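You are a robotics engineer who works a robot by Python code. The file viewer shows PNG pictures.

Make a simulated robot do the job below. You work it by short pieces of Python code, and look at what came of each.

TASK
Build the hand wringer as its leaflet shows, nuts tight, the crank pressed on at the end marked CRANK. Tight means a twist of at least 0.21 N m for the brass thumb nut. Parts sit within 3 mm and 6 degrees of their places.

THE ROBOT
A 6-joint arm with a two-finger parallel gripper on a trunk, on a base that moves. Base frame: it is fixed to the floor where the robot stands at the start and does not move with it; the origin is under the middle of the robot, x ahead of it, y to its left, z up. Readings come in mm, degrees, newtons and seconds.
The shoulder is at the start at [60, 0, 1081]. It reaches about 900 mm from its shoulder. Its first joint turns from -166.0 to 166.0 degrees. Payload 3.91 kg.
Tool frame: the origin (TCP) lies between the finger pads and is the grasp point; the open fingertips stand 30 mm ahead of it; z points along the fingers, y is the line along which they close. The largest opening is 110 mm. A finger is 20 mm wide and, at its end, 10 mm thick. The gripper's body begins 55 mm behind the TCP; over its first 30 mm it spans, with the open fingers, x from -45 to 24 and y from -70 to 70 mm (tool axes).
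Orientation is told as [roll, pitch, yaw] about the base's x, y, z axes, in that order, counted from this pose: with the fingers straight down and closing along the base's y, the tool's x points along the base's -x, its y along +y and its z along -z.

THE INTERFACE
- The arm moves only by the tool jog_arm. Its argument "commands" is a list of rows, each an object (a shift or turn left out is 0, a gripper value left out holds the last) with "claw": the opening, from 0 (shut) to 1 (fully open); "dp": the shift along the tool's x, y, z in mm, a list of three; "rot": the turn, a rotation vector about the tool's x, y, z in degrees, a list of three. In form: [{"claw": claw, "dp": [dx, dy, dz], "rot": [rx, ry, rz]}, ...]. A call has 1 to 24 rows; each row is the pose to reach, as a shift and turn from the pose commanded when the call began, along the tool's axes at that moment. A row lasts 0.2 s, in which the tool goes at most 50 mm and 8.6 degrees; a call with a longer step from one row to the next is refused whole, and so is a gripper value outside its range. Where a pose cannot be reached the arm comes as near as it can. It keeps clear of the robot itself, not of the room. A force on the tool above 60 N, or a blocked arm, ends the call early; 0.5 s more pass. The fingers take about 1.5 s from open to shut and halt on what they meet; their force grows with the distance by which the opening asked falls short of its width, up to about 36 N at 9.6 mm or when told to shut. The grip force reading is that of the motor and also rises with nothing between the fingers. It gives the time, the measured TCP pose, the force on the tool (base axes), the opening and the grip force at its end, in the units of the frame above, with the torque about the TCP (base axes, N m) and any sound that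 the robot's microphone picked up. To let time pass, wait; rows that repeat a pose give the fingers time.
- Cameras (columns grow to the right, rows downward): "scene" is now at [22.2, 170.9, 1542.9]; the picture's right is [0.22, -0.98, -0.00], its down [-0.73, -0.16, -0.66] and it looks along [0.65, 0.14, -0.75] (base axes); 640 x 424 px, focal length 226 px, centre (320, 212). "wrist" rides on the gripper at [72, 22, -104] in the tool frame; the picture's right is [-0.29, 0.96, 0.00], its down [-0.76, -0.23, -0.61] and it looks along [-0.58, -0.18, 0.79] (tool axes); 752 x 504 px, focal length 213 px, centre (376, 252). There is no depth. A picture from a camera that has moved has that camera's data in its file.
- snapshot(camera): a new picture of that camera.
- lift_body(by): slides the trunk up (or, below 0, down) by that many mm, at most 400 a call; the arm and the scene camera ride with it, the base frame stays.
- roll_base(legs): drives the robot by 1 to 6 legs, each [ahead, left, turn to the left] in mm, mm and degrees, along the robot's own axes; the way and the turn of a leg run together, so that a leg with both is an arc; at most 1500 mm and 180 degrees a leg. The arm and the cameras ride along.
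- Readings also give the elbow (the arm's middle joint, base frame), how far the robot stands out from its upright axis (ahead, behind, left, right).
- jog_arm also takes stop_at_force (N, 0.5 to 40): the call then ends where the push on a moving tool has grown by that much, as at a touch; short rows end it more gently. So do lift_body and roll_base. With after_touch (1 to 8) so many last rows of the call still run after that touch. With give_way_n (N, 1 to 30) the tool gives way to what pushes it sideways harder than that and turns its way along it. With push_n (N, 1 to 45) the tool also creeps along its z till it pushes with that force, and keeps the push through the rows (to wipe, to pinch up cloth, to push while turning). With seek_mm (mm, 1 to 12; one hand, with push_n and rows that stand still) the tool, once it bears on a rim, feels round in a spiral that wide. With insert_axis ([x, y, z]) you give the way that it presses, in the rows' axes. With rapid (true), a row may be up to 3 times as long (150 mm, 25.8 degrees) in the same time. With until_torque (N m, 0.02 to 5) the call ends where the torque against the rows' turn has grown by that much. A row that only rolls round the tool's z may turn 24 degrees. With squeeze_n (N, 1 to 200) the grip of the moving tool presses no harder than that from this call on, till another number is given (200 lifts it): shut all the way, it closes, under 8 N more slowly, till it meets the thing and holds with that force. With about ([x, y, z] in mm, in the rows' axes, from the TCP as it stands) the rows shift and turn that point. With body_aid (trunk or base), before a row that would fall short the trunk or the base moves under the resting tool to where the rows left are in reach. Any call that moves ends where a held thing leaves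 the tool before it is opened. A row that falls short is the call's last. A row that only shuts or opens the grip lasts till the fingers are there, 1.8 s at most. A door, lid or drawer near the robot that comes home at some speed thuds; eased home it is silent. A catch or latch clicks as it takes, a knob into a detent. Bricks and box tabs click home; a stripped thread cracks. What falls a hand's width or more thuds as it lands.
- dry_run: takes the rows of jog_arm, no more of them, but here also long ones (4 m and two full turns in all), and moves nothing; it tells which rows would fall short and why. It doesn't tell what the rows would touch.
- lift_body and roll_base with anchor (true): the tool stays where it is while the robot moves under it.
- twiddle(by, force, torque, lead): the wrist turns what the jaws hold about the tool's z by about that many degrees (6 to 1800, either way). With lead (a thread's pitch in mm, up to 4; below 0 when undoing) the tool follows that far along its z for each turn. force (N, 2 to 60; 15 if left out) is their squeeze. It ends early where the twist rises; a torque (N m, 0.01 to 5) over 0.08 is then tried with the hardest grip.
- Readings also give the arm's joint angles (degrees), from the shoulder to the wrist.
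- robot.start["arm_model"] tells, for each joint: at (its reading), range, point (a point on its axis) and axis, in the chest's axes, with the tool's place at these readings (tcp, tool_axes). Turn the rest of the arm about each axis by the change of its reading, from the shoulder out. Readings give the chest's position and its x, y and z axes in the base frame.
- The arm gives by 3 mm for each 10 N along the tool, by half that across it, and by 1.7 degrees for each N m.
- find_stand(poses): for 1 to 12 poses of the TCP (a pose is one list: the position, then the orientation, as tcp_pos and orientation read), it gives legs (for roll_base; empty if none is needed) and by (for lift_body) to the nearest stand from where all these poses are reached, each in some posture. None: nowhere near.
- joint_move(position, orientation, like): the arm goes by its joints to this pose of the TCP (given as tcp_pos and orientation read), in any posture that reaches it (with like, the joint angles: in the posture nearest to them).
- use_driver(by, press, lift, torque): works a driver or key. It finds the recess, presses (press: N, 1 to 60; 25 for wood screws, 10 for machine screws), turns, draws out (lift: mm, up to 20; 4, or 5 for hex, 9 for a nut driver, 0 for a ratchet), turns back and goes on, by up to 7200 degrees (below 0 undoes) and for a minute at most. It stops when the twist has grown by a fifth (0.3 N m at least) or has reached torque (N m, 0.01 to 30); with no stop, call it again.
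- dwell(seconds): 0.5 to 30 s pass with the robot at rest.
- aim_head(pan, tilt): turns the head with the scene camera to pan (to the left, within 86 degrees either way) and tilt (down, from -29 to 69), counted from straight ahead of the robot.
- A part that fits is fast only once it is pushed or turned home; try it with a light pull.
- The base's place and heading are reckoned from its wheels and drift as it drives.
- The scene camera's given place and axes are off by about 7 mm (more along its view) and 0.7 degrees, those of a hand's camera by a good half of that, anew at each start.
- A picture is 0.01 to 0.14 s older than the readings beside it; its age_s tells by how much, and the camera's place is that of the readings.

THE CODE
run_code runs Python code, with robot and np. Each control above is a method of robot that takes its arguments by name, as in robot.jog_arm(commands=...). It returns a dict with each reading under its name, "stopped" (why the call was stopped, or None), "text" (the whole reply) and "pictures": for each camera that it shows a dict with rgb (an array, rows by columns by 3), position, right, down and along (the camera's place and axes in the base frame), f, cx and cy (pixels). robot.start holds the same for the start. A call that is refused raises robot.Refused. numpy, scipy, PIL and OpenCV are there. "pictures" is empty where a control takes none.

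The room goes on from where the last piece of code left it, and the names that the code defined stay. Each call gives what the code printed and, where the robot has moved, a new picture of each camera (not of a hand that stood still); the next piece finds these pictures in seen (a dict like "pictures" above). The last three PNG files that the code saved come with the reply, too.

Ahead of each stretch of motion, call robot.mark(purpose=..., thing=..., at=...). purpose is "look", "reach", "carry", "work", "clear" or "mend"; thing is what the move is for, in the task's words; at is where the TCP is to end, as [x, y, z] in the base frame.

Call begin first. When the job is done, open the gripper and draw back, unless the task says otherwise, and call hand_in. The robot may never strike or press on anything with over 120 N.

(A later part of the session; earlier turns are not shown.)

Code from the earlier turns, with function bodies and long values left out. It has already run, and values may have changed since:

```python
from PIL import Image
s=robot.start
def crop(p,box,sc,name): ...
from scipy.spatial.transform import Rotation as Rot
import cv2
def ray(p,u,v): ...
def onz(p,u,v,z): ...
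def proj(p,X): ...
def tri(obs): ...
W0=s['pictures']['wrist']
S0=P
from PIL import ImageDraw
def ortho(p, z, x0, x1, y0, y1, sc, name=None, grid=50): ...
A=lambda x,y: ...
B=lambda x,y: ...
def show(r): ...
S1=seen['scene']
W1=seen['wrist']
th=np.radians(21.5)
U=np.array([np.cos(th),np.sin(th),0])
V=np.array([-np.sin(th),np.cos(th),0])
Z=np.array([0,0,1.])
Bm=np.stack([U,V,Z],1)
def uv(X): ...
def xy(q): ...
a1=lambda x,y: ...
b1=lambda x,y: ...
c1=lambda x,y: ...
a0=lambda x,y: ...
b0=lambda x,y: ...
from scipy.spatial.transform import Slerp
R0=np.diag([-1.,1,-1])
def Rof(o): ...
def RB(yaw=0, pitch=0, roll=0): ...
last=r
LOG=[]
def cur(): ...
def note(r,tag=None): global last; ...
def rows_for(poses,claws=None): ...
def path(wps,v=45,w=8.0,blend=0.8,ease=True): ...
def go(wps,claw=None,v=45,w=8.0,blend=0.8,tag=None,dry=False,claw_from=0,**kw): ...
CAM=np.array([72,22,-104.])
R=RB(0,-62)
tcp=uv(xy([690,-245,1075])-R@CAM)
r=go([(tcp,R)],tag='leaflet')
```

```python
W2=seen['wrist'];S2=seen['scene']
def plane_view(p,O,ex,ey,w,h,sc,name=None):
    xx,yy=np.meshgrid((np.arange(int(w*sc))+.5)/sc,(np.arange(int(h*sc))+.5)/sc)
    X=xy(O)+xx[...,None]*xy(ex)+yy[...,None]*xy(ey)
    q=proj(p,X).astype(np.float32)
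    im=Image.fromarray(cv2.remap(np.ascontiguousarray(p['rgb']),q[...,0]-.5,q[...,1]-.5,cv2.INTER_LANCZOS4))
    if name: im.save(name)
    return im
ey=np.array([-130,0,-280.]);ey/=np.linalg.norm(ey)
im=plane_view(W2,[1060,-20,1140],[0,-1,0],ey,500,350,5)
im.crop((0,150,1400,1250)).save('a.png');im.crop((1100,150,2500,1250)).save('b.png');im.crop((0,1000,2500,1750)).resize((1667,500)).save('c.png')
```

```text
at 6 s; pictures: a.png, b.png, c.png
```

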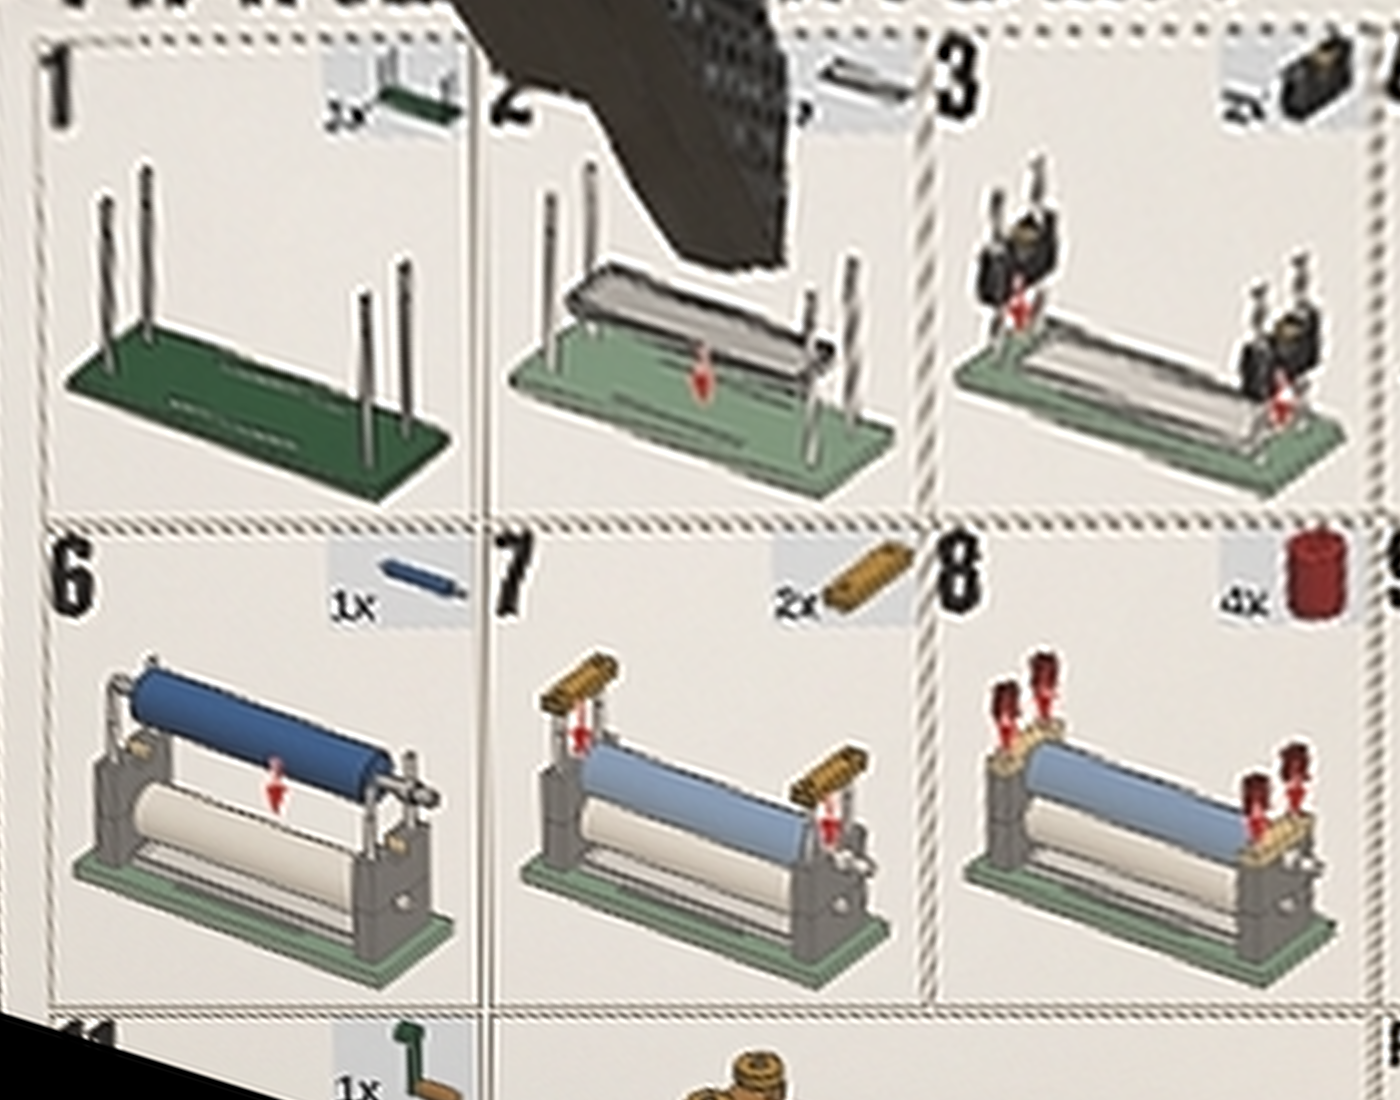

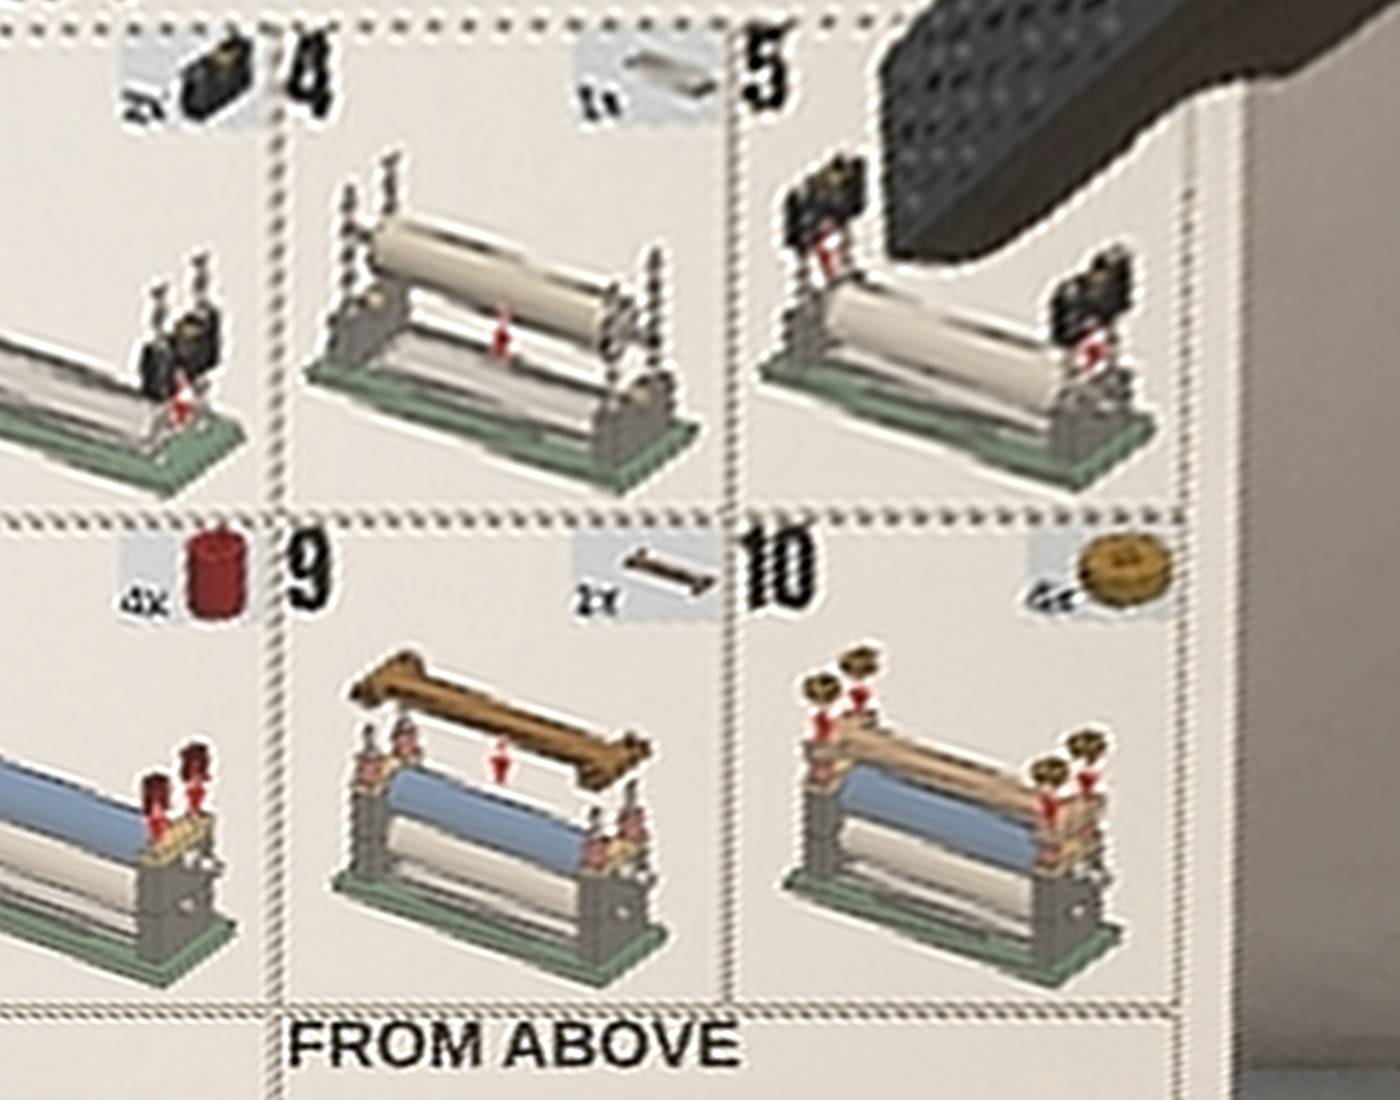

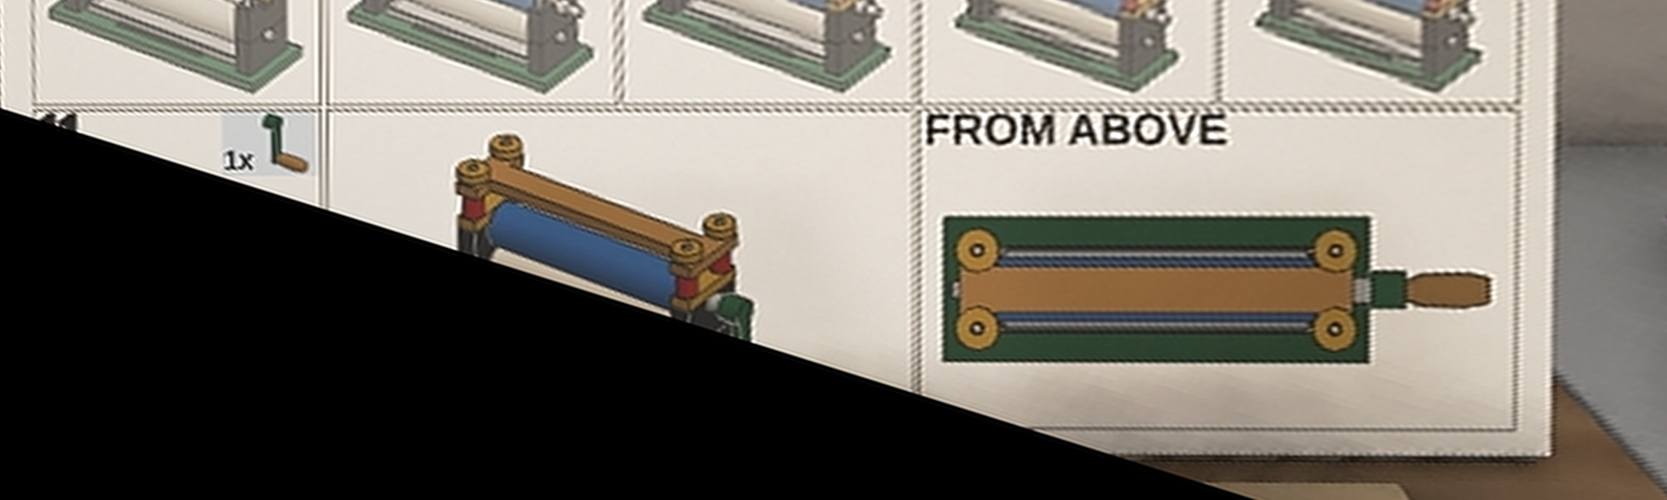

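```python
c=[uv(onz(*a1(*q),860)) for q in [(493,368),(1120,95),(1142,303),(562,532)]]
print(np.array(c),np.mean(c,0))
tr=np.mean(c,0)
robot.mark(purpose='reach',thing='drip tray',at=list(xy([tr[0],tr[1],882])))
wp=[([tr[0],tr[1],985],RB(90))]
go(wp,dry=True)
r=go(wp,claw=0.85,tag='over tray');print(r['joint angles'],r['chest position'])
```

```text
[[ 560.03 -237.09  860.  ]
 [ 546.44  -22.82  860.  ]
 [ 605.1   -18.2   860.  ]
 [ 618.98 -233.33  860.  ]] [ 582.64 -127.86  860.  ]
15 every row is in reach
over tray t=10.2 uvz=[ 580.27 -129.91  983.6 ] rpy=[ 0.   0.  90.3] F=[-0.47  0.72  0.8 ] T=[-0.01  0.01  0.01] open=93.6 gf=0.0 stop=None
    ["joints allow a turn about the tool's z of: [290.0, -50.0]"]
[31.4, 25.1, 0.0, 103.9, 0.0, 51.0, -121.5] [167.7, 131.9, 1080.4]
at 10 s; pictures: scene, wrist
```

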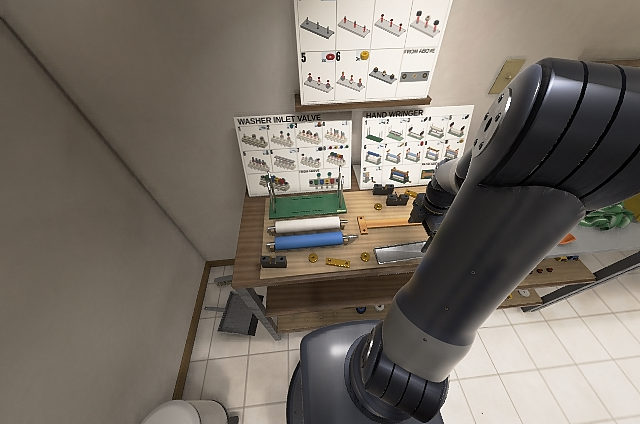

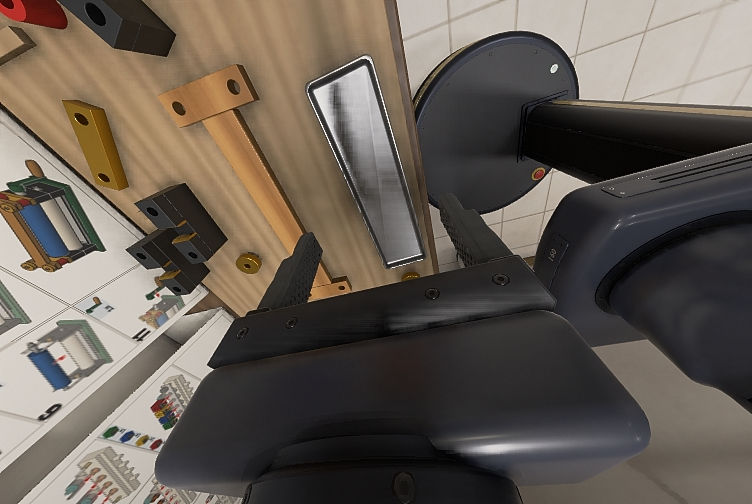

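```python
W3=seen['wrist'];S3=seen['scene'];r3=last
m1=LOG[0][1];p1=np.array(m1['tcp_pos']);R1=Rof(m1['orientation'])
c1p=xy(tcp);c1R=RB(0,-62)
c2p=c1p+c1R@R1.T@(xy([tr[0],tr[1],985])-p1);c2R=c1R@R1.T@RB(90)
print(uv(c2p),Rot.from_matrix(Bm.T@c2R@R0).as_euler('xyz',degrees=True))
print({k:v for k,v in W3.items() if k!='rgb'})
for W,rr in [(W0,s),(W2,m1),(W3,r3)]:
    R=Rof(rr['orientation']);print(R.T@(W['position']-rr['tcp_pos']),np.round(R.T@W['right']*1000),np.round(R.T@W['down']*1000),np.round(R.T@W['along']*1000))
def zoom(p,box,sc,name,step=10,pts=None,gain=1.0):
    a=p['rgb'] if gain==1 else np.clip(255*(p['rgb']/255.)**(1/gain),0,255).astype(np.uint8)
    im=Image.fromarray(a).crop(box); im=im.resize((int(im.width*sc),int(im.height*sc)),Image.BICUBIC)
    d=ImageDraw.Draw(im)
    for x in range(int(np.ceil(box[0]/step)*step),box[2],step):
        d.line([(x-box[0])*sc,0,(x-box[0])*sc,6],fill=(255,255,0));d.text(((x-box[0])*sc+2,6),str(x),fill=(255,255,0))
    for y in range(int(np.ceil(box[1]/step)*step),box[3],step):
        d.line([0,(y-box[1])*sc,6,(y-box[1])*sc],fill=(255,255,0));d.text((8,(y-box[1])*sc-5),str(y),fill=(255,255,0))
    if pts is not None:
        for q in np.asarray(pts).reshape(-1,2):
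            x=(q[0]-box[0])*sc;y=(q[1]-box[1])*sc;d.ellipse([x-1.5,y-1.5,x+1.5,y+1.5],fill=(255,0,255))
    if name: im.save(name)
    return im
zoom(W3,(0,0,280,310),4,'a.png',20,gain=1.3)
zoom(W3,(240,40,520,320),4,'b.png',20,gain=1.3)
```

```text
[ 580.99 -129.51  983.99] [-0.2   0.14 90.14]
{'position': array([ 593.8,   14.9, 1087.6]), 'right': array([-1.  , -0.09, -0.  ]), 'down': array([-0.07,  0.79,  0.61]), 'along': array([-0.05,  0.61, -0.79]), 'f': 213.0, 'cx': 376.0, 'cy': 252.0, 'age_s': 0.024}
[  73.88   21.8  -103.67] [-290.  957.   -1.] [-758. -231. -610.] [-584. -176.  793.]
[  71.49   21.7  -104.44] [-291.  957.   -1.] [-759. -232. -608.] [-582. -176.  794.]
[  73.74   22.71 -104.  ] [-291.  957.    1.] [-759. -230. -609.] [-583. -178.  793.]
at 10 s; pictures: a.png, b.png
```

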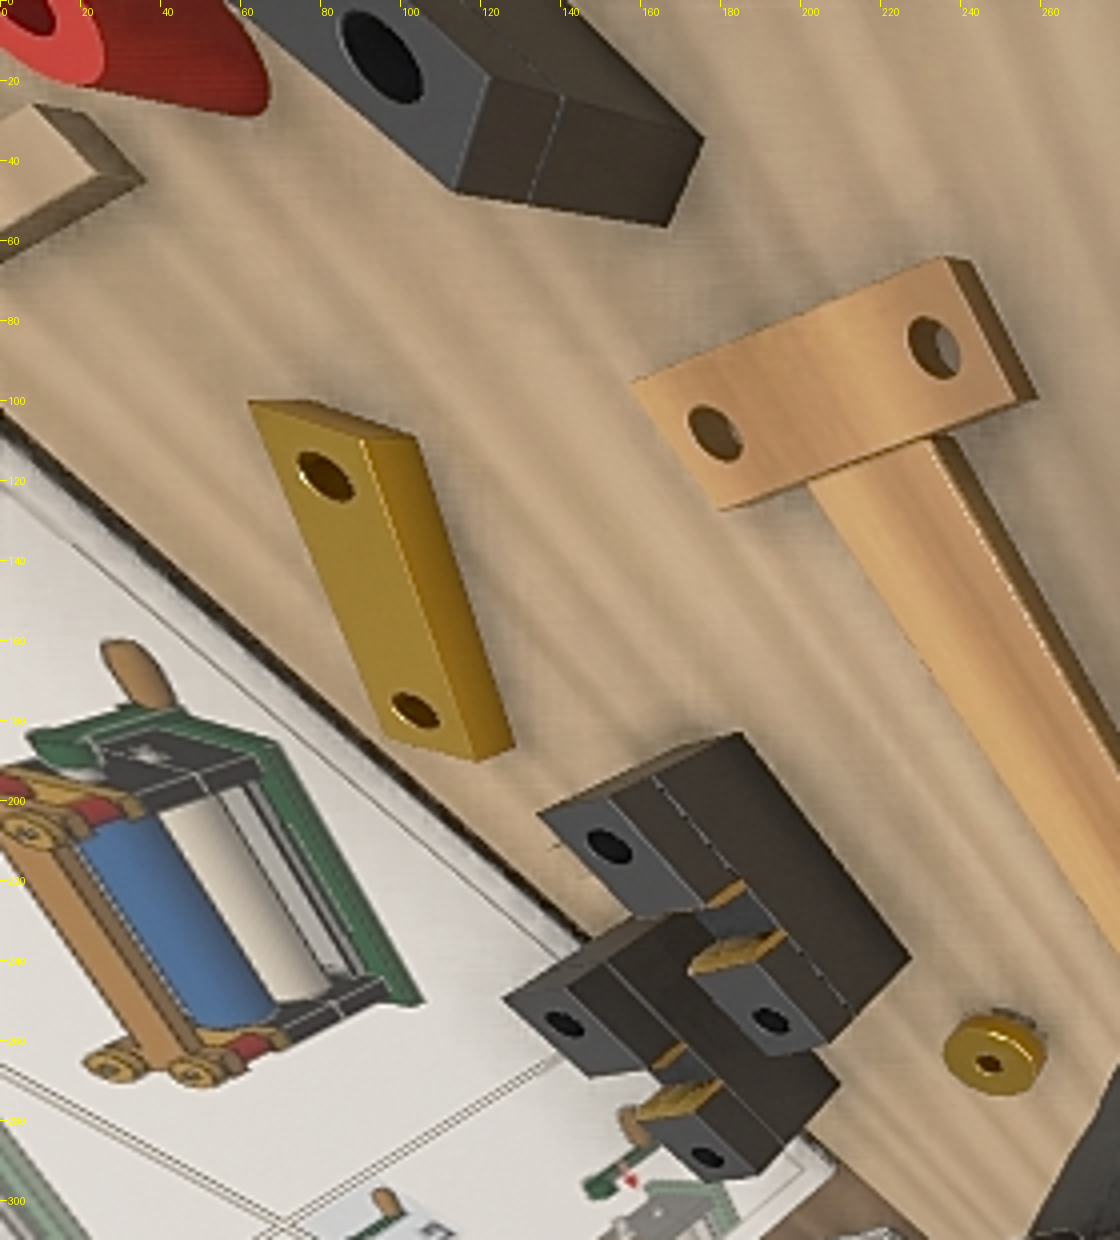

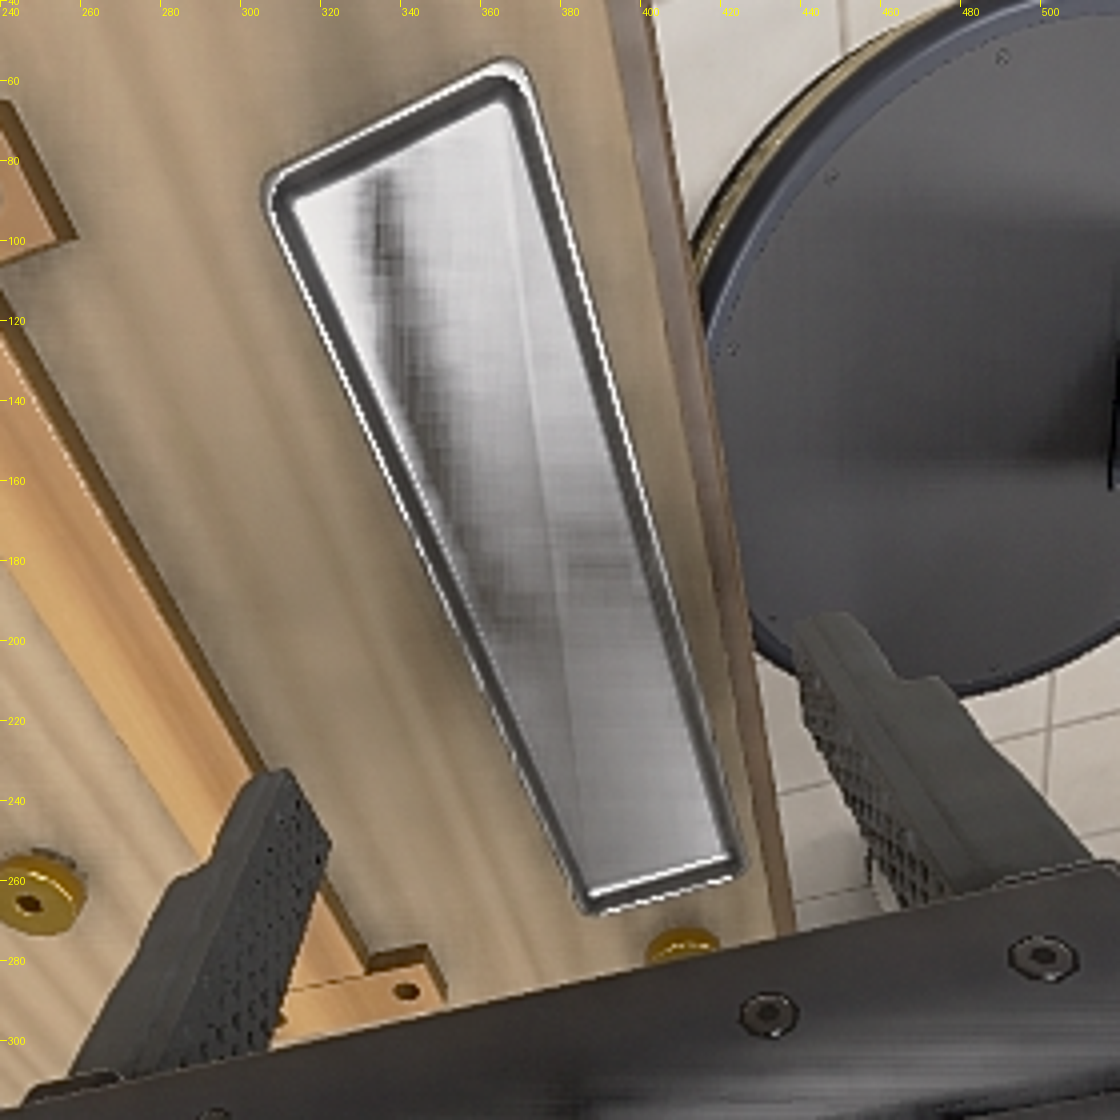

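```python
AM=s['arm_model']
def fk(rr):
    q=np.array(rr['joint angles'])-np.array(AM['at'])
    p=np.array(AM['tcp'],float);R=np.array(AM['tool_axes'],float).T
    for i in range(6,-1,-1):
        a=np.array(AM['axis'][i],float)
        if np.linalg.norm(a)<.5: continue
        Q=Rot.from_rotvec(a/np.linalg.norm(a)*np.radians(q[i])).as_matrix();c=np.array(AM['point'][i])
        p=c+Q@(p-c);R=Q@R
    C=np.array(rr['chest axes']).T
    return np.array(rr['chest position'])+C@p,C@R
rs1={'tcp_pos':[616.7,52.8,1179.4],'orientation':[0,-.1,21.6],'joint angles':[36.2,16.3,0,77.8,0,85.9,-36.2],'chest position':[167.6,131.9,1080.4],'chest axes':[[0.9293,0.3694,-0.0003],[-0.3694,0.9293,0.0],[0.0003,0.0001,1.0]]}
for W,rr in [(W0,s),(W1,rs1),(W2,m1),(W3,r3)]:
    p,R=fk(rr);Rm=Rof(rr['orientation'])
    print('tcp-fk',uv(rr['tcp_pos']-p),Rot.from_matrix(R.T@Rm).as_rotvec(degrees=True),'cam in fk tool',R.T@(W['position']-p),'cam in read',Rm.T@(W['position']-rr['tcp_pos']))
a=robot.snapshot(camera='wrist');print(a['text']);print({k:v for k,v in a['pictures']['wrist'].items() if k!='rgb'})
print(np.abs(a['pictures']['wrist']['rgb'].astype(float)-W3['rgb']).mean())
```

```text
tcp-fk [ 1.49  0.04 -0.76] [-0.06  0.19  0.01] cam in fk tool [  72.17   22.29 -103.17] cam in read [  73.88   21.8  -103.67]
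tcp-fk [0.47 0.58 0.04] [ 0.   -0.09  0.09] cam in fk tool [  72.75   21.31 -103.85] cam in read [  73.07   20.61 -103.93]
tcp-fk [ 0.21 -0.08 -1.31] [ 0.01 -0.01  0.11] cam in fk tool [  72.53   21.78 -103.62] cam in read [  71.49   21.7  -104.44]
tcp-fk [0.33 0.07 0.55] [ 0.    0.   -0.02] cam in fk tool [  73.68   22.36 -104.55] cam in read [  73.74   22.71 -104.  ]
taken
{'position': array([ 593.8,   14.9, 1087.6]), 'right': array([-1.  , -0.09, -0.  ]), 'down': array([-0.07,  0.79,  0.61]), 'along': array([-0.05,  0.61, -0.79]), 'f': 213.0, 'cx': 376.0, 'cy': 252.0, 'age_s': 0.024}
20.33534736294045
at 10 s; pictures: none, as the robot has not moved
```

```python
x=a['pictures']['wrist']['rgb'];print(x.mean((0,1)),W3['rgb'].mean((0,1)))
Image.fromarray(np.vstack([x,W3['rgb']])).save('a.png')
for i in range(3):
    b=robot.snapshot(camera='wrist')['pictures']['wrist'];print(b['rgb'].mean((0,1)),b['position'],np.abs(b['rgb'].astype(float)-x).mean())
```

```text
[124.63 113.97 103.56] [102.69  93.65  84.87]
[113.67 103.78  94.18] [ 593.8   14.9 1087.6] 10.17704375633232
[118.19 107.95  98.01] [ 593.8   14.9 1087.6] 6.012426298829224
[114.14 104.2   94.58] [ 593.8   14.9 1087.6] 9.75206064251942
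at 10 s; pictures: a.png
```

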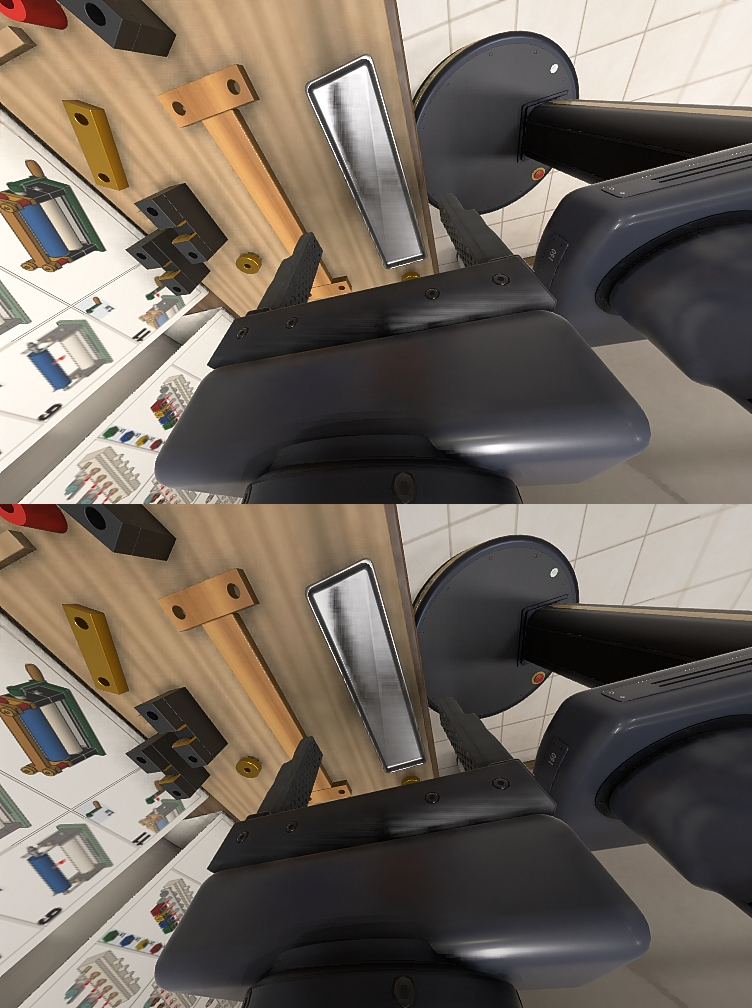

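```python
from scipy.optimize import least_squares
from scipy import ndimage as ndi
CAMR=np.array([[-.2905,.9569,0],[-.759,-.2305,-.609],[-.583,-.177,.793]]).T
uu,_,vt=np.linalg.svd(CAMR);CAMR=uu@vt
CAM=np.array([72.4,22,-104.])
VIEWS={}
def addview(name,W,rr):
    Rc=np.stack([W['right'],W['down'],W['along']],1);uu,_,vt=np.linalg.svd(Rc);Rc=uu@vt
    pf,Rf=fk(rr)
    R=Rot.from_matrix([Rc@CAMR.T,Rof(rr['orientation']),Rf]).mean([.5,.3,.2]).as_matrix()
    p=.4*(W['position']-R@CAM)+.35*np.array(rr['tcp_pos'])+.25*pf
    VIEWS[name]=dict(rgb=W['rgb'],p=Bm.T@p,R=Bm.T@R,open=rr.get('opening',110.2),d=np.zeros(6))
CAL=np.zeros(8) # dpos(3), drot deg(3), df, k1
def tool_of(n,d=None):
    v=VIEWS[n];d=v['d'] if d is None else d
    return v['p']+d[:3],Rot.from_rotvec(d[3:],degrees=True).as_matrix()@v['R']
def camT(cal=None):
    cal=CAL if cal is None else cal
    return CAM+cal[:3],Rot.from_rotvec(cal[3:6],degrees=True).as_matrix()@CAMR
def projT(Xt,cal=None):
    cal=CAL if cal is None else cal
    c,Rc=camT(cal);Y=(np.asarray(Xt,float)-c)@Rc;x=Y[...,:2]/Y[...,2:]
    x=x*(1+cal[7]*(x**2).sum(-1,keepdims=True))
    return x*(213+cal[6])+[376,252]
def pw(n,X,cal=None,d=None):
    p,R=tool_of(n,d);return projT((np.asarray(X,float)-p)@R,cal)
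def rayT(u,v):
    c,Rc=camT();x=(np.array([u,v])-[376,252])/(213+CAL[6]);x0=x.copy()
    for _ in range(8): x=x0/(1+CAL[7]*(x@x))
    d=Rc@np.r_[x,1];return c,d/np.linalg.norm(d)
def rayw(n,u,v):
    p,R=tool_of(n);c,d=rayT(u,v);return p+R@c,R@d
def atz(n,u,v,z,ax=2):
    o,d=rayw(n,u,v);return o+d*(z-o[ax])/d[ax]
def blob(n,u,v,rad=7,sign=1):
    g=VIEWS[n]['rgb'].astype(np.float32)@np.array([.4,.45,.15],np.float32)*sign;k=6
    t=(np.arange(2*rad*k)+.5)/k-rad;xx,yy=np.meshgrid(u+t,v+t)
    a=cv2.remap(g,(xx-.5).astype(np.float32),(yy-.5).astype(np.float32),cv2.INTER_LINEAR)
    rr=np.hypot(xx-u,yy-v);lo=np.percentile(a[rr<1.5],50);hi=np.median(a[(rr>rad*.8)&(rr<rad)])
    lab,_=ndi.label(a<(lo+hi)/2);m=ndi.binary_fill_holes(lab==lab[rad*k,rad*k])
    return xx[m].mean(),yy[m].mean()
addview('W1',W1,rs1);addview('W3',W3,r3);addview('W2',W2,m1);addview('W0',W0,s)
OBS=[]
A1=lambda x,y:(240+x/5,60+y/5)
A3=lambda x,y:(x/4,y/4)
B3=lambda x,y:(240+x/4,40+y/4)
F={'barRN':((568,677),(934,348),0),'barRF':((609,791),(716,434),0),'pl2R':((632,951),(326,476),0),'pl2L':((738,983),(416,711),0),
'b2R':((792,917),(610,847),8),'b2L':((916,897),(771,1020),7),'b3R':((901,998),(565,1024),7),'b3L':((1020,982),(707,1158),6),'b4L':((489,827),(381,57),18),'nut2':((1010,801),(989,1064),0)}
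for k,(q1,q3,rad) in F.items():
    o1=A1(*q1);o3=A3(*q3)
    if rad: o1=blob('W1',*o1,4);o3=blob('W3',*o3,rad)
    OBS+= [(k,'W1',*o1,.3 if rad else .4),(k,'W3',*o3,.3 if rad else .4)]
OBS+=[('barLN','W1',*A1(1189,506),.4),('barLN','W3',*B3(407,992),.4)]
TOBS=[([10,-46.8,30],B3(291,768),1.),([-10,-46.8,30],B3(331,845),1.),([10,46.8,30],B3(794,620),1.),([10,55.1,30],A1(1050,659),1.),([10,-55.1,30],A1(315,873),1.),([-10,-55.1,30],A1(370,967),1.)]
for X,q,_ in TOBS: print(projT(X)-q)
PTS={}
SAMEZ=[['barRN','barRF','barLN'],['pl2R','pl2L'],['b2R','b2L','b3R','b3L','b4L']]
SAMED=[('barRN','barRF'),('pl2R','pl2L'),('b2R','b2L'),('b3R','b3L')]
def triw(obs):
    A=np.zeros((3,3));b=np.zeros(3)
    for n,u,v in obs:
        o,d=rayw(n,u,v);M=np.eye(3)-np.outer(d,d);A+=M;b+=M@o
    return np.linalg.solve(A,b)
def BA(verbose=True,fsig=.3,ksig=.002):
    global CAL
    names=sorted({o[0] for o in OBS});vs=sorted({o[1] for o in OBS})
    for k in names:
        if k not in PTS: PTS[k]=triw([o[1:4] for o in OBS if o[0]==k])
    x0=np.r_[CAL,np.concatenate([VIEWS[v]['d'] for v in vs]),np.concatenate([PTS[k] for k in names])]
    byv={v:[o for o in OBS if o[1]==v] for v in vs}
    idx={v:[names.index(o[0]) for o in byv[v]] for v in vs};arr={v:np.array([o[2:5] for o in byv[v]]) for v in vs}
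    def f(x):
        cal=x[:8];D=x[8:8+6*len(vs)].reshape(-1,6);Pn=x[8+6*len(vs):].reshape(-1,3);P=dict(zip(names,Pn))
        res=[((pw(v,Pn[idx[v]],cal,D[i])-arr[v][:,:2])/arr[v][:,2:]).ravel() for i,v in enumerate(vs)]
        res+=[(projT(X,cal)-q)/sg for X,q,sg in TOBS]
        res+=[cal/[3,3,3,.35,.35,.35,fsig,ksig],(D/[.4,.4,.4,.06,.06,.06]).ravel()]
        for g in SAMEZ: z=np.array([P[k][2] for k in g]);res.append((z-z.mean())/.1)
        dd=np.array([np.linalg.norm(P[a]-P[b]) for a,b in SAMED]);res.append((dd-dd.mean())/.1)
        return np.concatenate(res)
    o=least_squares(f,x0,loss='soft_l1',f_scale=2);x=o.x
    CAL=x[:8];cov=np.linalg.inv(o.jac.T@o.jac);sd=np.sqrt(np.diag(cov))
    for i,v in enumerate(vs): VIEWS[v]['d']=x[8+6*i:14+6*i]
    for i,k in enumerate(names): PTS[k]=x[8+6*len(vs)+3*i:][:3]
    print('CAL',np.round(CAL,3).tolist(),'sd',np.round(sd[:8],3).tolist(),'cost',o.cost,len(o.fun)-len(x))
    if verbose:
        for v in vs: print(v,VIEWS[v]['d'])
        for i,k in enumerate(names): print(k,PTS[k],sd[8+6*len(vs)+3*i:][:3],[(ob[1],np.round(pw(ob[1],PTS[k])-ob[2:4],1).tolist()) for ob in OBS if ob[0]==k and np.abs(pw(ob[1],PTS[k])-ob[2:4]).max()>.6])
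        print([round(np.linalg.norm(PTS[a]-PTS[b]),2) for a,b in SAMED]);print([np.round(projT(X)-q,1).tolist() for X,q,_ in TOBS])
BA()
```

```text
[-2.39 -5.34]
[-0.35 -3.39]
[ 1.99 -4.6 ]
[ 3.55 -5.04]
[-2.84 -5.09]
[-1.21 -3.08]
CAL [4.163, 0.057, -3.459, -0.756, 0.292, 0.153, -0.062, -0.001] sd [0.685, 0.763, 0.785, 0.171, 0.135, 0.266, 0.296, 0.002] cost 9.141726118849105 37
W1 [-0.    0.26 -0.07  0.02  0.    0.02]
W3 [ 0.   -0.26  0.07 -0.   -0.01 -0.02]
b2L [ 790.62 -127.24  904.1 ] [2.16 1.4  2.46] []
b2R [ 786.09 -180.79  904.11] [2.12 1.17 2.46] []
b3L [851.57 -89.52 904.11] [2.58 1.81 2.46] []
b3R [ 845.18 -142.89  904.1 ] [2.49 1.55 2.46] []
b4L [ 704.59 -289.65  904.1 ] [1.63 0.97 2.46] []
barLN [670.75  -0.14 872.27] [1.43 2.12 2.65] []
barRF [ 718.95 -243.89  872.27] [1.61 0.9  2.65] []
barRN [ 665.22 -242.75  872.27] [1.27 0.73 2.66] []
nut2 [775.51 -77.45 872.24] [2.73 1.99 3.44] []
pl2L [ 836.87 -219.28  873.17] [3.21 1.36 3.4 ] []
pl2R [ 804.09 -261.87  873.17] [3.12 1.28 3.41] []
[np.float64(53.74), np.float64(53.75), np.float64(53.74), np.float64(53.75)]
[[-0.5, -0.7], [1.1, 0.4], [-1.0, 0.8], [-0.0, 0.5], [-0.7, -0.5], [0.5, 0.7]]
at 10 s; pictures: none, as the robot has not moved
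```

```python
def Rz(a): return Rot.from_euler('z',a,degrees=True).as_matrix()
def seg(a,b,n=12,m=.08): t=np.linspace(m,1-m,n)[:,None];return np.array(a,float)*(1-t)+np.array(b,float)*t
def circ(c,r,n=24,a0=0,a1=360,ax=2):
    t=np.radians(np.linspace(a0,a1,n,endpoint=(a1-a0)<360));e=np.eye(3);e1,e2=e[(ax+1)%3],e[(ax+2)%3]
    return np.array(c,float)+r*(np.cos(t)[:,None]*e1+np.sin(t)[:,None]*e2)
def rect(hx,hy,z,n=12,m=.08):
    c=[(hx,hy,z),(-hx,hy,z),(-hx,-hy,z),(hx,-hy,z)];return [seg(c[i],c[(i+1)%4],n,m) for i in range(4)]
def place(cs,u,v,yaw,z=0): return [c@Rz(yaw).T+[u,v,z] for c in cs]
def efit(x0,fn,sig=None,ranges=(4,2.5,1.5,1.2),thr=6,out=None,sc=5,gain=1.4,quiet=False):
    # fn(x)-> list of (view, curves); view name ending in '@T' means tool-frame points
    x0=np.array(x0,float);x=x0.copy();sig=np.full(len(x),1e3) if sig is None else np.array(sig,float)
    def pr(n,c): return projT(c) if n.endswith('@T') else pw(n,c)
    def allp(x): return [(n,[pr(n,c) for c in cs]) for n,cs in fn(x)]
    for rg in ranges:
        Ns=[];Ts=[];Ws=[]
        for n,cs in allp(x):
            im=VIEWS[n.replace('@T','')]['rgb'].astype(np.float32)
            for q in cs:
                t=np.gradient(q,axis=0);t/=np.linalg.norm(t,axis=1,keepdims=True)+1e-9;nn=np.c_[-t[:,1],t[:,0]]
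                ss=np.arange(-rg-.5,rg+.51,.125);prof=0
                for o in (-.7,0,.7):
                    P_=(q[:,None]+ss[None,:,None]*nn[:,None]+o*t[:,None]-.5).astype(np.float32)
                    prof=prof+cv2.remap(im,P_[...,0],P_[...,1],cv2.INTER_CUBIC)/3
                g=np.linalg.norm(prof[:,8:]-prof[:,:-8],axis=2);sm=ss[4:-4]
                k=(g*np.exp(-.5*(sm/(1.5*rg))**2)).argmax(1);gm=g[np.arange(len(q)),k]
                ok=(gm>thr)&(k>0)&(k<len(sm)-1)&(q[:,0]>2)&(q[:,0]<750)&(q[:,1]>2)&(q[:,1]<502)
                Ns.append(nn);Ts.append(q+sm[k][:,None]*nn);Ws.append(ok*1.)
        N=np.vstack(Ns);T=np.vstack(Ts);Wt=np.concatenate(Ws)
        def f(x):
            q=np.vstack([c for n,cs in allp(x) for c in cs]);return np.r_[((q-T)*N).sum(1)*Wt/.3,(x-x0)/sig]
        o=least_squares(f,x,loss='cauchy',f_scale=1.5);x=o.x
    e=o.fun[:len(Wt)][Wt>0]*.3
    if not quiet: print('fit',x,'n',int(Wt.sum()),'/',len(Wt),'med',np.round(np.median(np.abs(e)),2),'sd',np.sqrt(np.diag(np.linalg.pinv(o.jac.T@o.jac))))
    if out: overlay(allp(x),out,sc,gain)
    return x
def overlay(lst,out,sc=5,gain=1.4,pad=14):
    ims=[];by={}
    for n,cs in lst: by.setdefault(n.replace('@T',''),[]).extend(cs)
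    for n,cs in by.items():
        q=np.vstack(cs);lo=np.clip(q.min(0)-pad,0,[740,490]).astype(int);hi=np.clip(q.max(0)+pad,10,[752,504]).astype(int)
        k=min(sc,1000/(hi[1]-lo[1]),1500/(hi[0]-lo[0]))
        ims.append(zoom(VIEWS[n],(*lo,*hi),k,None,10 if k>4 else 20,q,gain))
    Wd=sum(i.width for i in ims);H=max(i.height for i in ims);im=Image.new('RGB',(Wd,H));x=0
    for i in ims: im.paste(i,(x,0));x+=i.width
    im.save(out)
print([atz('W3',*B3(*q),872) for q in [(255,185),(515,48),(748,872),(588,920)]])
print([atz('W1',*A1(*q),872) for q in [(490,368),(1122,92),(1144,305),(560,535)]])
# mat height from foot corners
for n,q1,q3 in [('b2 foot L',(920,824),(912,958)),('b2 foot R',(760,853),(741,732)),('b3 foot L',(1019,910),(841,1082)),('b4 foot',(503,749),(705,138)),('b4 foot2',(537,777),(668,227)),('bar foot',(588,636),(1039,398))]:
    print(n,triw([('W1',*A1(*q1)),('W3',*A3(*q3))]))
```

```text
[array([ 610.97, -226.82,  872.  ]), array([ 554.31, -231.04,  872.  ]), array([542.17, -19.1 , 872.  ]), array([598.12, -14.36, 872.  ])]
[array([ 553.45, -230.02,  872.  ]), array([540.75, -17.93, 872.  ]), array([599.85, -13.63, 872.  ]), array([ 612.18, -226.63,  872.  ])]
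b2 foot L [ 782.68 -115.98  860.17]
b2 foot R [ 776.64 -190.37  859.44]
b3 foot L [847.15 -77.02 857.07]
b4 foot [ 692.28 -284.42  858.87]
b4 foot2 [ 708.38 -275.26  860.93]
bar foot [ 653.64 -230.65  864.55]
at 10 s; pictures: none, as the robot has not moved
```

```python
print(tool_of('W3')[0],uv(c2p))
CMD=[c2p.copy(),c2R.copy()]
def cur(): return CMD[0].copy(),CMD[1].copy()
def meas(rr=None):
    rr=last if rr is None else rr
    pf,Rf=fk(rr);return .6*np.array(rr['tcp_pos'])+.4*pf,Rot.from_matrix([Rof(rr['orientation']),Rf]).mean().as_matrix()
def note(r,tag=None):
    global last
    last=r
    p,R=meas();e=Rot.from_matrix(Bm.T@R@R0).as_euler('xyz',degrees=True)
    print(tag or '',f"t={r['time_s']} uvz={uv(p)} rpy={e} err={uv(p-CMD[0])} F={uv(r['force'])} T={uv(r['wrist_torque'])} open={r['opening']} gf={r['grasp_force']} stop={r['stopped']}")
    extra=[l for l in r['text'].split('\n') if l.split(':')[0] not in ('time_s','tcp_pos','orientation','force','wrist_torque','opening','grasp_force','joint angles','elbow','trunk travel left (down, up)','robot x, y, heading','stands out','chest position','chest axes','head pan, tilt',"joints allow a turn about the tool's z of")]
    if extra: print('   ',extra)
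    LOG.append((tag,r));return r
def run(poses,claws=None,tag=None,**kw):
    r=robot.jog_arm(commands=rows_for(poses,claws),**kw)
    CMD[:]=[poses[-1][0].copy(),poses[-1][1].copy()];note(r,tag)
    if r['stopped'] or any(k in kw for k in('push_n','give_way_n','seek_mm')): CMD[:]=list(meas(r))
    return r
def go(wps,claw=None,v=45,w=8.0,blend=0.8,tag=None,dry=False,claw_from=0,**kw):
    ps=path(wps,v,w,blend)
    if dry:
        rr=rows_for(ps if len(ps)<=24 else ps[::2][-23:]+[ps[-1]]);t=robot.dry_run(commands=rr)['text'];print(len(ps),t);return 'every row is in reach' in t
    k=0
    while k<len(ps):
        n=len(ps)-k
        m=n if n<=24 else int(np.ceil(n/np.ceil(n/24)))
        ch=ps[k:k+m]
        r=run(ch,[claw if k+i>=claw_from else None for i in range(len(ch))],tag,**kw);k+=m
        if r['stopped']: break
    return r
def grip(claw,tag='grip',**kw):
    r=robot.jog_arm(commands=[{'claw':float(claw)}],**kw);return note(r,tag)
def snap(name):
    W=robot.snapshot(camera='wrist')['pictures']['wrist'];addview(name,W,last);VIEWS[name]['cmd']=(uv(CMD[0]),Bm.T@CMD[1]);return name
r=go([([576.5,-122.5,903],RB(93.4))],claw=0.72,v=35,tag='at tray');snap('W4');print(tool_of('W4')[0])
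zoom(VIEWS['W4'],(0,0,752,340),2,'a.png',20,gain=1.3)
```

```text
[ 579.93 -130.73  983.53] [ 580.99 -129.51  983.99]
at tray t=11.5 uvz=[ 574.92 -123.64  902.21] rpy=[ 0.07  0.02 93.33] err=[-1.58 -1.14 -0.79] F=[-0.02 -0.32  0.1 ] T=[-0.01 -0.02 -0.01] open=79.1 gf=0.1 stop=None
[ 574.74 -123.85  902.02]
at 11 s; pictures: scene, wrist, a.png
```

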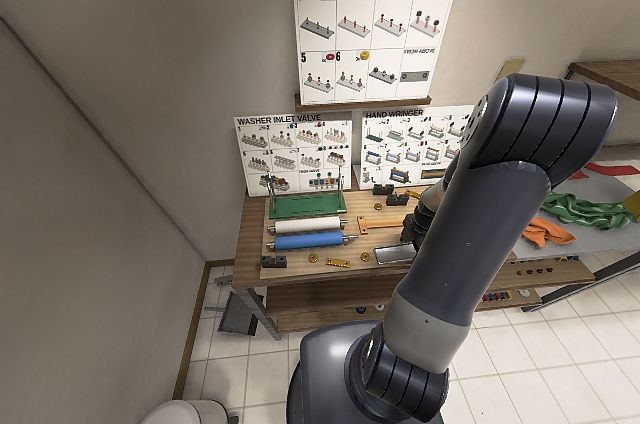

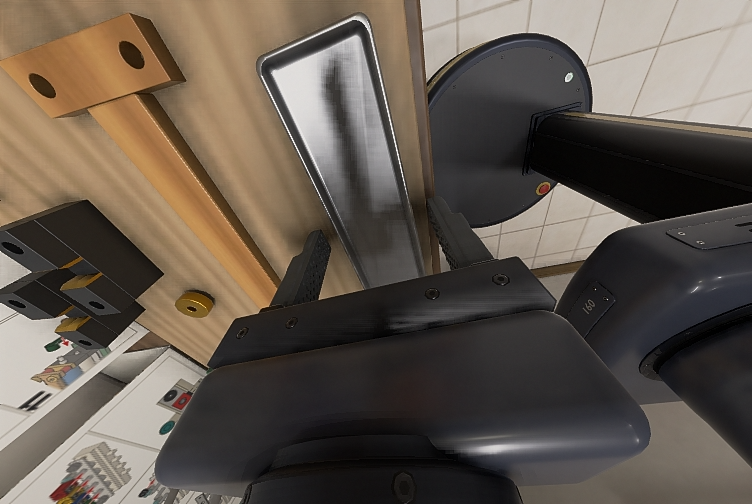

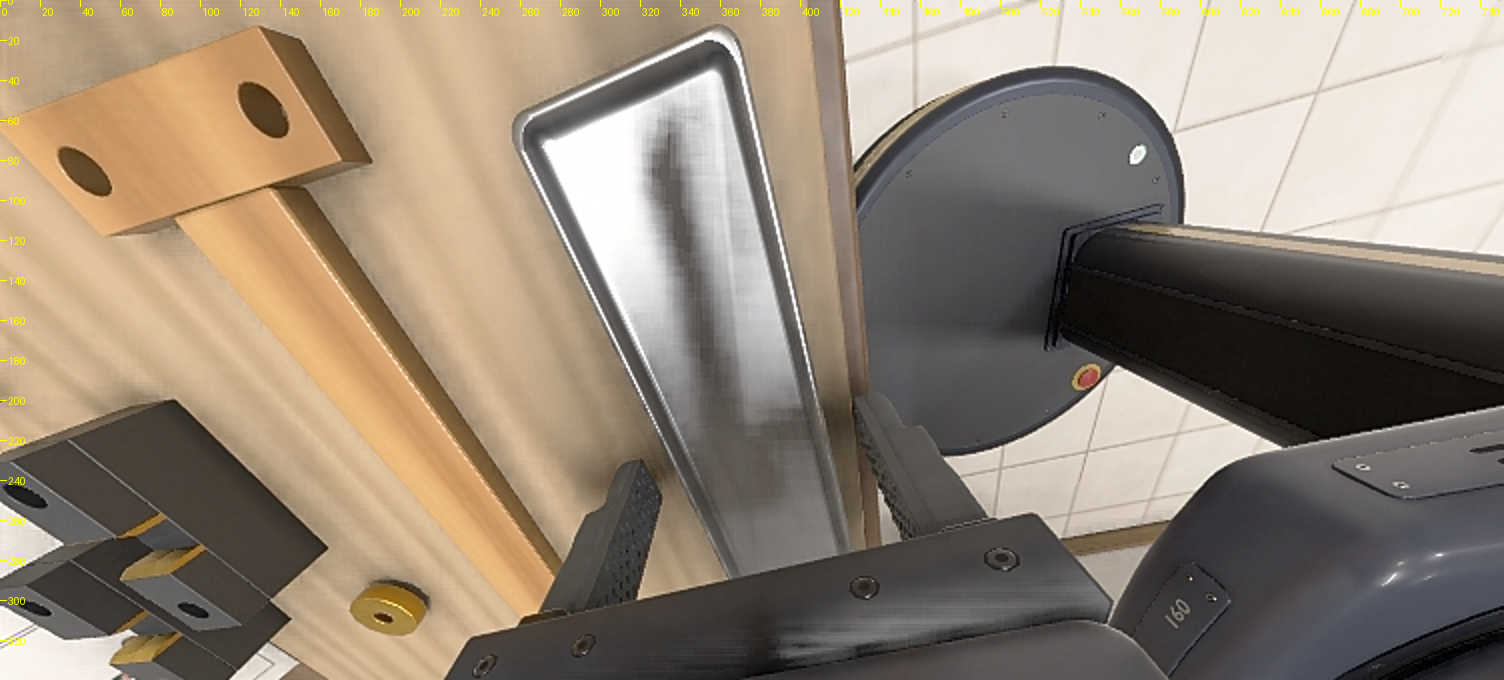

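```python
CMD[0]=CMD[0]+xy([-1.3,-1.2,-.65])
def addobs(k,n,rad,sg=.3,q=None,sign=1):
    q=pw(n,PTS[k]) if q is None else q
    o=blob(n,*q,rad,sign);o=blob(n,*o,rad,sign);OBS.append((k,n,*o,sg));print(k,n,np.round(o,1),np.round(np.array(o)-q,1))
for k,rad,q in [('barRN',20,(132,55)),('barRF',20,(42,85)),('b2L',10,(96.5,305)),('nut2',6,(191.5,309))]: addobs(k,'W4',rad,q=q)
OBS+=[('b2R','W4',13,246.7,.5),('b3R','W4',17,304.3,.5)]
OBS+=[('fb2L','W1',*A1(920,824),.5),('fb2L','W3',*A3(912,958),.4),('fb2L','W4',164,274,.4),('fb2R','W1',*A1(760,853),.5),('fb2R','W3',*A3(741,732),.4),('fb2R','W4',87.5,199.7,.5),
('fbar','W3',*A3(1039,398),.4),('fbar','W4',186.3,80.5,.4),('fb3L','W3',*A3(841,1082),.4),('fb3L','W4',145.5,309.5,.4)]
SAMEZ.append(['fb2L','fb2R','fbar','fb3L'])
BA()
def trayfn(x):
    cs=place(rect(x[4]/2,x[5]/2,0,14,.12),x[0],x[1],x[2],x[3])
    return [('W1',cs),('W3',cs),('W4',[cs[1][5:],cs[2],cs[3][:8]][1:]+[cs[1][7:]] if False else [cs[2],cs[1][7:],cs[3][:7]])]
zoom(VIEWS['W4'],(240,0,460,300),4,'b.png',20,gain=1.2)
for z in (868,872,876):
    print(z,[atz('W4',*q,z)[:2] for q in [(254,57),(368,8)]],[atz('W3',*B3(*q),z)[:2] for q in [(255,185),(515,48)]])
```

```text
barRN W4 [131.8  55. ] [-0.2  0. ]
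barRF W4 [42.4 85.9] [0.4 0.9]
b2L W4 [ 96.8 305.2] [0.3 0.2]
nut2 W4 [191.9 308.9] [ 0.4 -0.1]
CAL [4.234, -0.245, -3.597, -0.847, 0.299, 0.112, -0.1, -0.0] sd [0.631, 0.661, 0.775, 0.129, 0.12, 0.26, 0.294, 0.001] cost 13.37221356660789 61
W1 [-0.04  0.26 -0.02  0.02  0.01  0.03]
W3 [-0.17 -0.1  -0.1   0.01  0.01 -0.  ]
W4 [ 0.21 -0.15  0.12 -0.01 -0.01 -0.02]
b2L [ 791.56 -126.53  902.62] [1.47 1.18 1.52] []
b2R [ 787.   -180.47  902.59] [1.42 1.08 1.53] [('W4', [-0.0, 1.0])]
b3L [852.87 -88.47 902.6 ] [1.74 1.5  1.53] []
b3R [ 846.41 -142.19  902.61] [1.63 1.37 1.53] []
b4L [ 705.39 -289.89  902.61] [1.21 0.81 1.53] []
barLN [671.19   1.37 870.42] [1.19 1.48 1.66] []
barRF [ 719.91 -243.92  870.41] [1.23 0.81 1.66] []
barRN [ 665.82 -242.71  870.43] [1.   0.63 1.66] []
fb2L [ 783.09 -115.21  858.75] [1.65 1.27 1.8 ] []
fb2R [ 776.78 -190.14  858.75] [1.55 1.04 1.8 ] []
fb3L [844.19 -77.34 858.75] [2.11 1.66 1.8 ] []
fbar [ 655.46 -230.76  858.75] [0.96 0.59 1.8 ] []
nut2 [775.69 -76.68 871.43] [1.69 1.42 1.77] []
pl2L [ 838.32 -218.94  871.32] [2.61 1.31 2.54] []
pl2R [ 805.36 -261.85  871.33] [2.64 1.23 2.55] []
[np.float64(54.1), np.float64(54.12), np.float64(54.13), np.float64(54.11)]
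[[-0.4, -0.7], [1.1, 0.4], [-1.0, 0.8], [-0.1, 0.5], [-0.6, -0.5], [0.5, 0.7]]
868 [array([ 610.75, -228.79]), array([ 552.17, -231.27])] [array([ 611.69, -227.02]), array([ 554.04, -231.38])]
872 [array([ 609.25, -228.02]), array([ 552.33, -230.44])] [array([ 610.74, -226.67]), array([ 554.12, -230.95])]
876 [array([ 607.76, -227.25]), array([ 552.49, -229.6 ])] [array([ 609.78, -226.31]), array([ 554.19, -230.51])]
at 11 s; pictures: b.png
```

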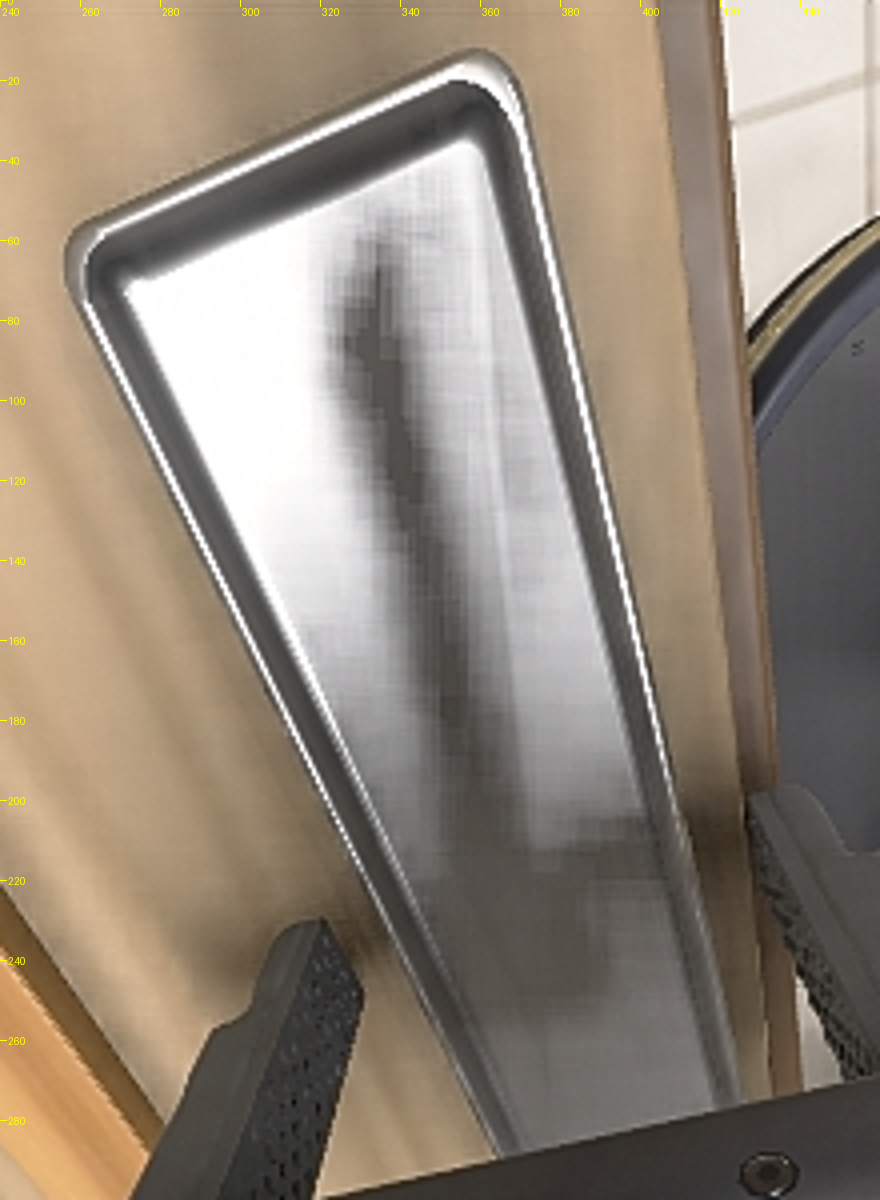

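```python
def trayfn(x):
    cs=place(rect(x[4]/2,x[5]/2,0,14,.12),x[0],x[1],x[2],x[3])
    return [('W1',cs),('W3',cs),('W4',[cs[0][:0+14],][:0]+[cs[1][7:],cs[2],cs[3][:7]])]
for z in (866,870):
    xt=efit([576.5,-122,3.4,z,58,214],trayfn,ranges=(1.2,1,1),out='a.png',sc=3)
zoom(VIEWS['W1'],(490,150,680,250),8,'b.png',gain=1.3)
```

```text
fit [ 576.09 -122.19    3.26  870.23   55.61  211.28] n 140 / 140 med 0.15 sd [0.07 0.09 0.06 0.33 0.14 0.28]
fit [ 576.6  -122.46    3.37  869.92   56.77  212.34] n 138 / 140 med 0.28 sd [0.09 0.09 0.08 0.36 0.17 0.3 ]
at 11 s; pictures: a.png, b.png
```

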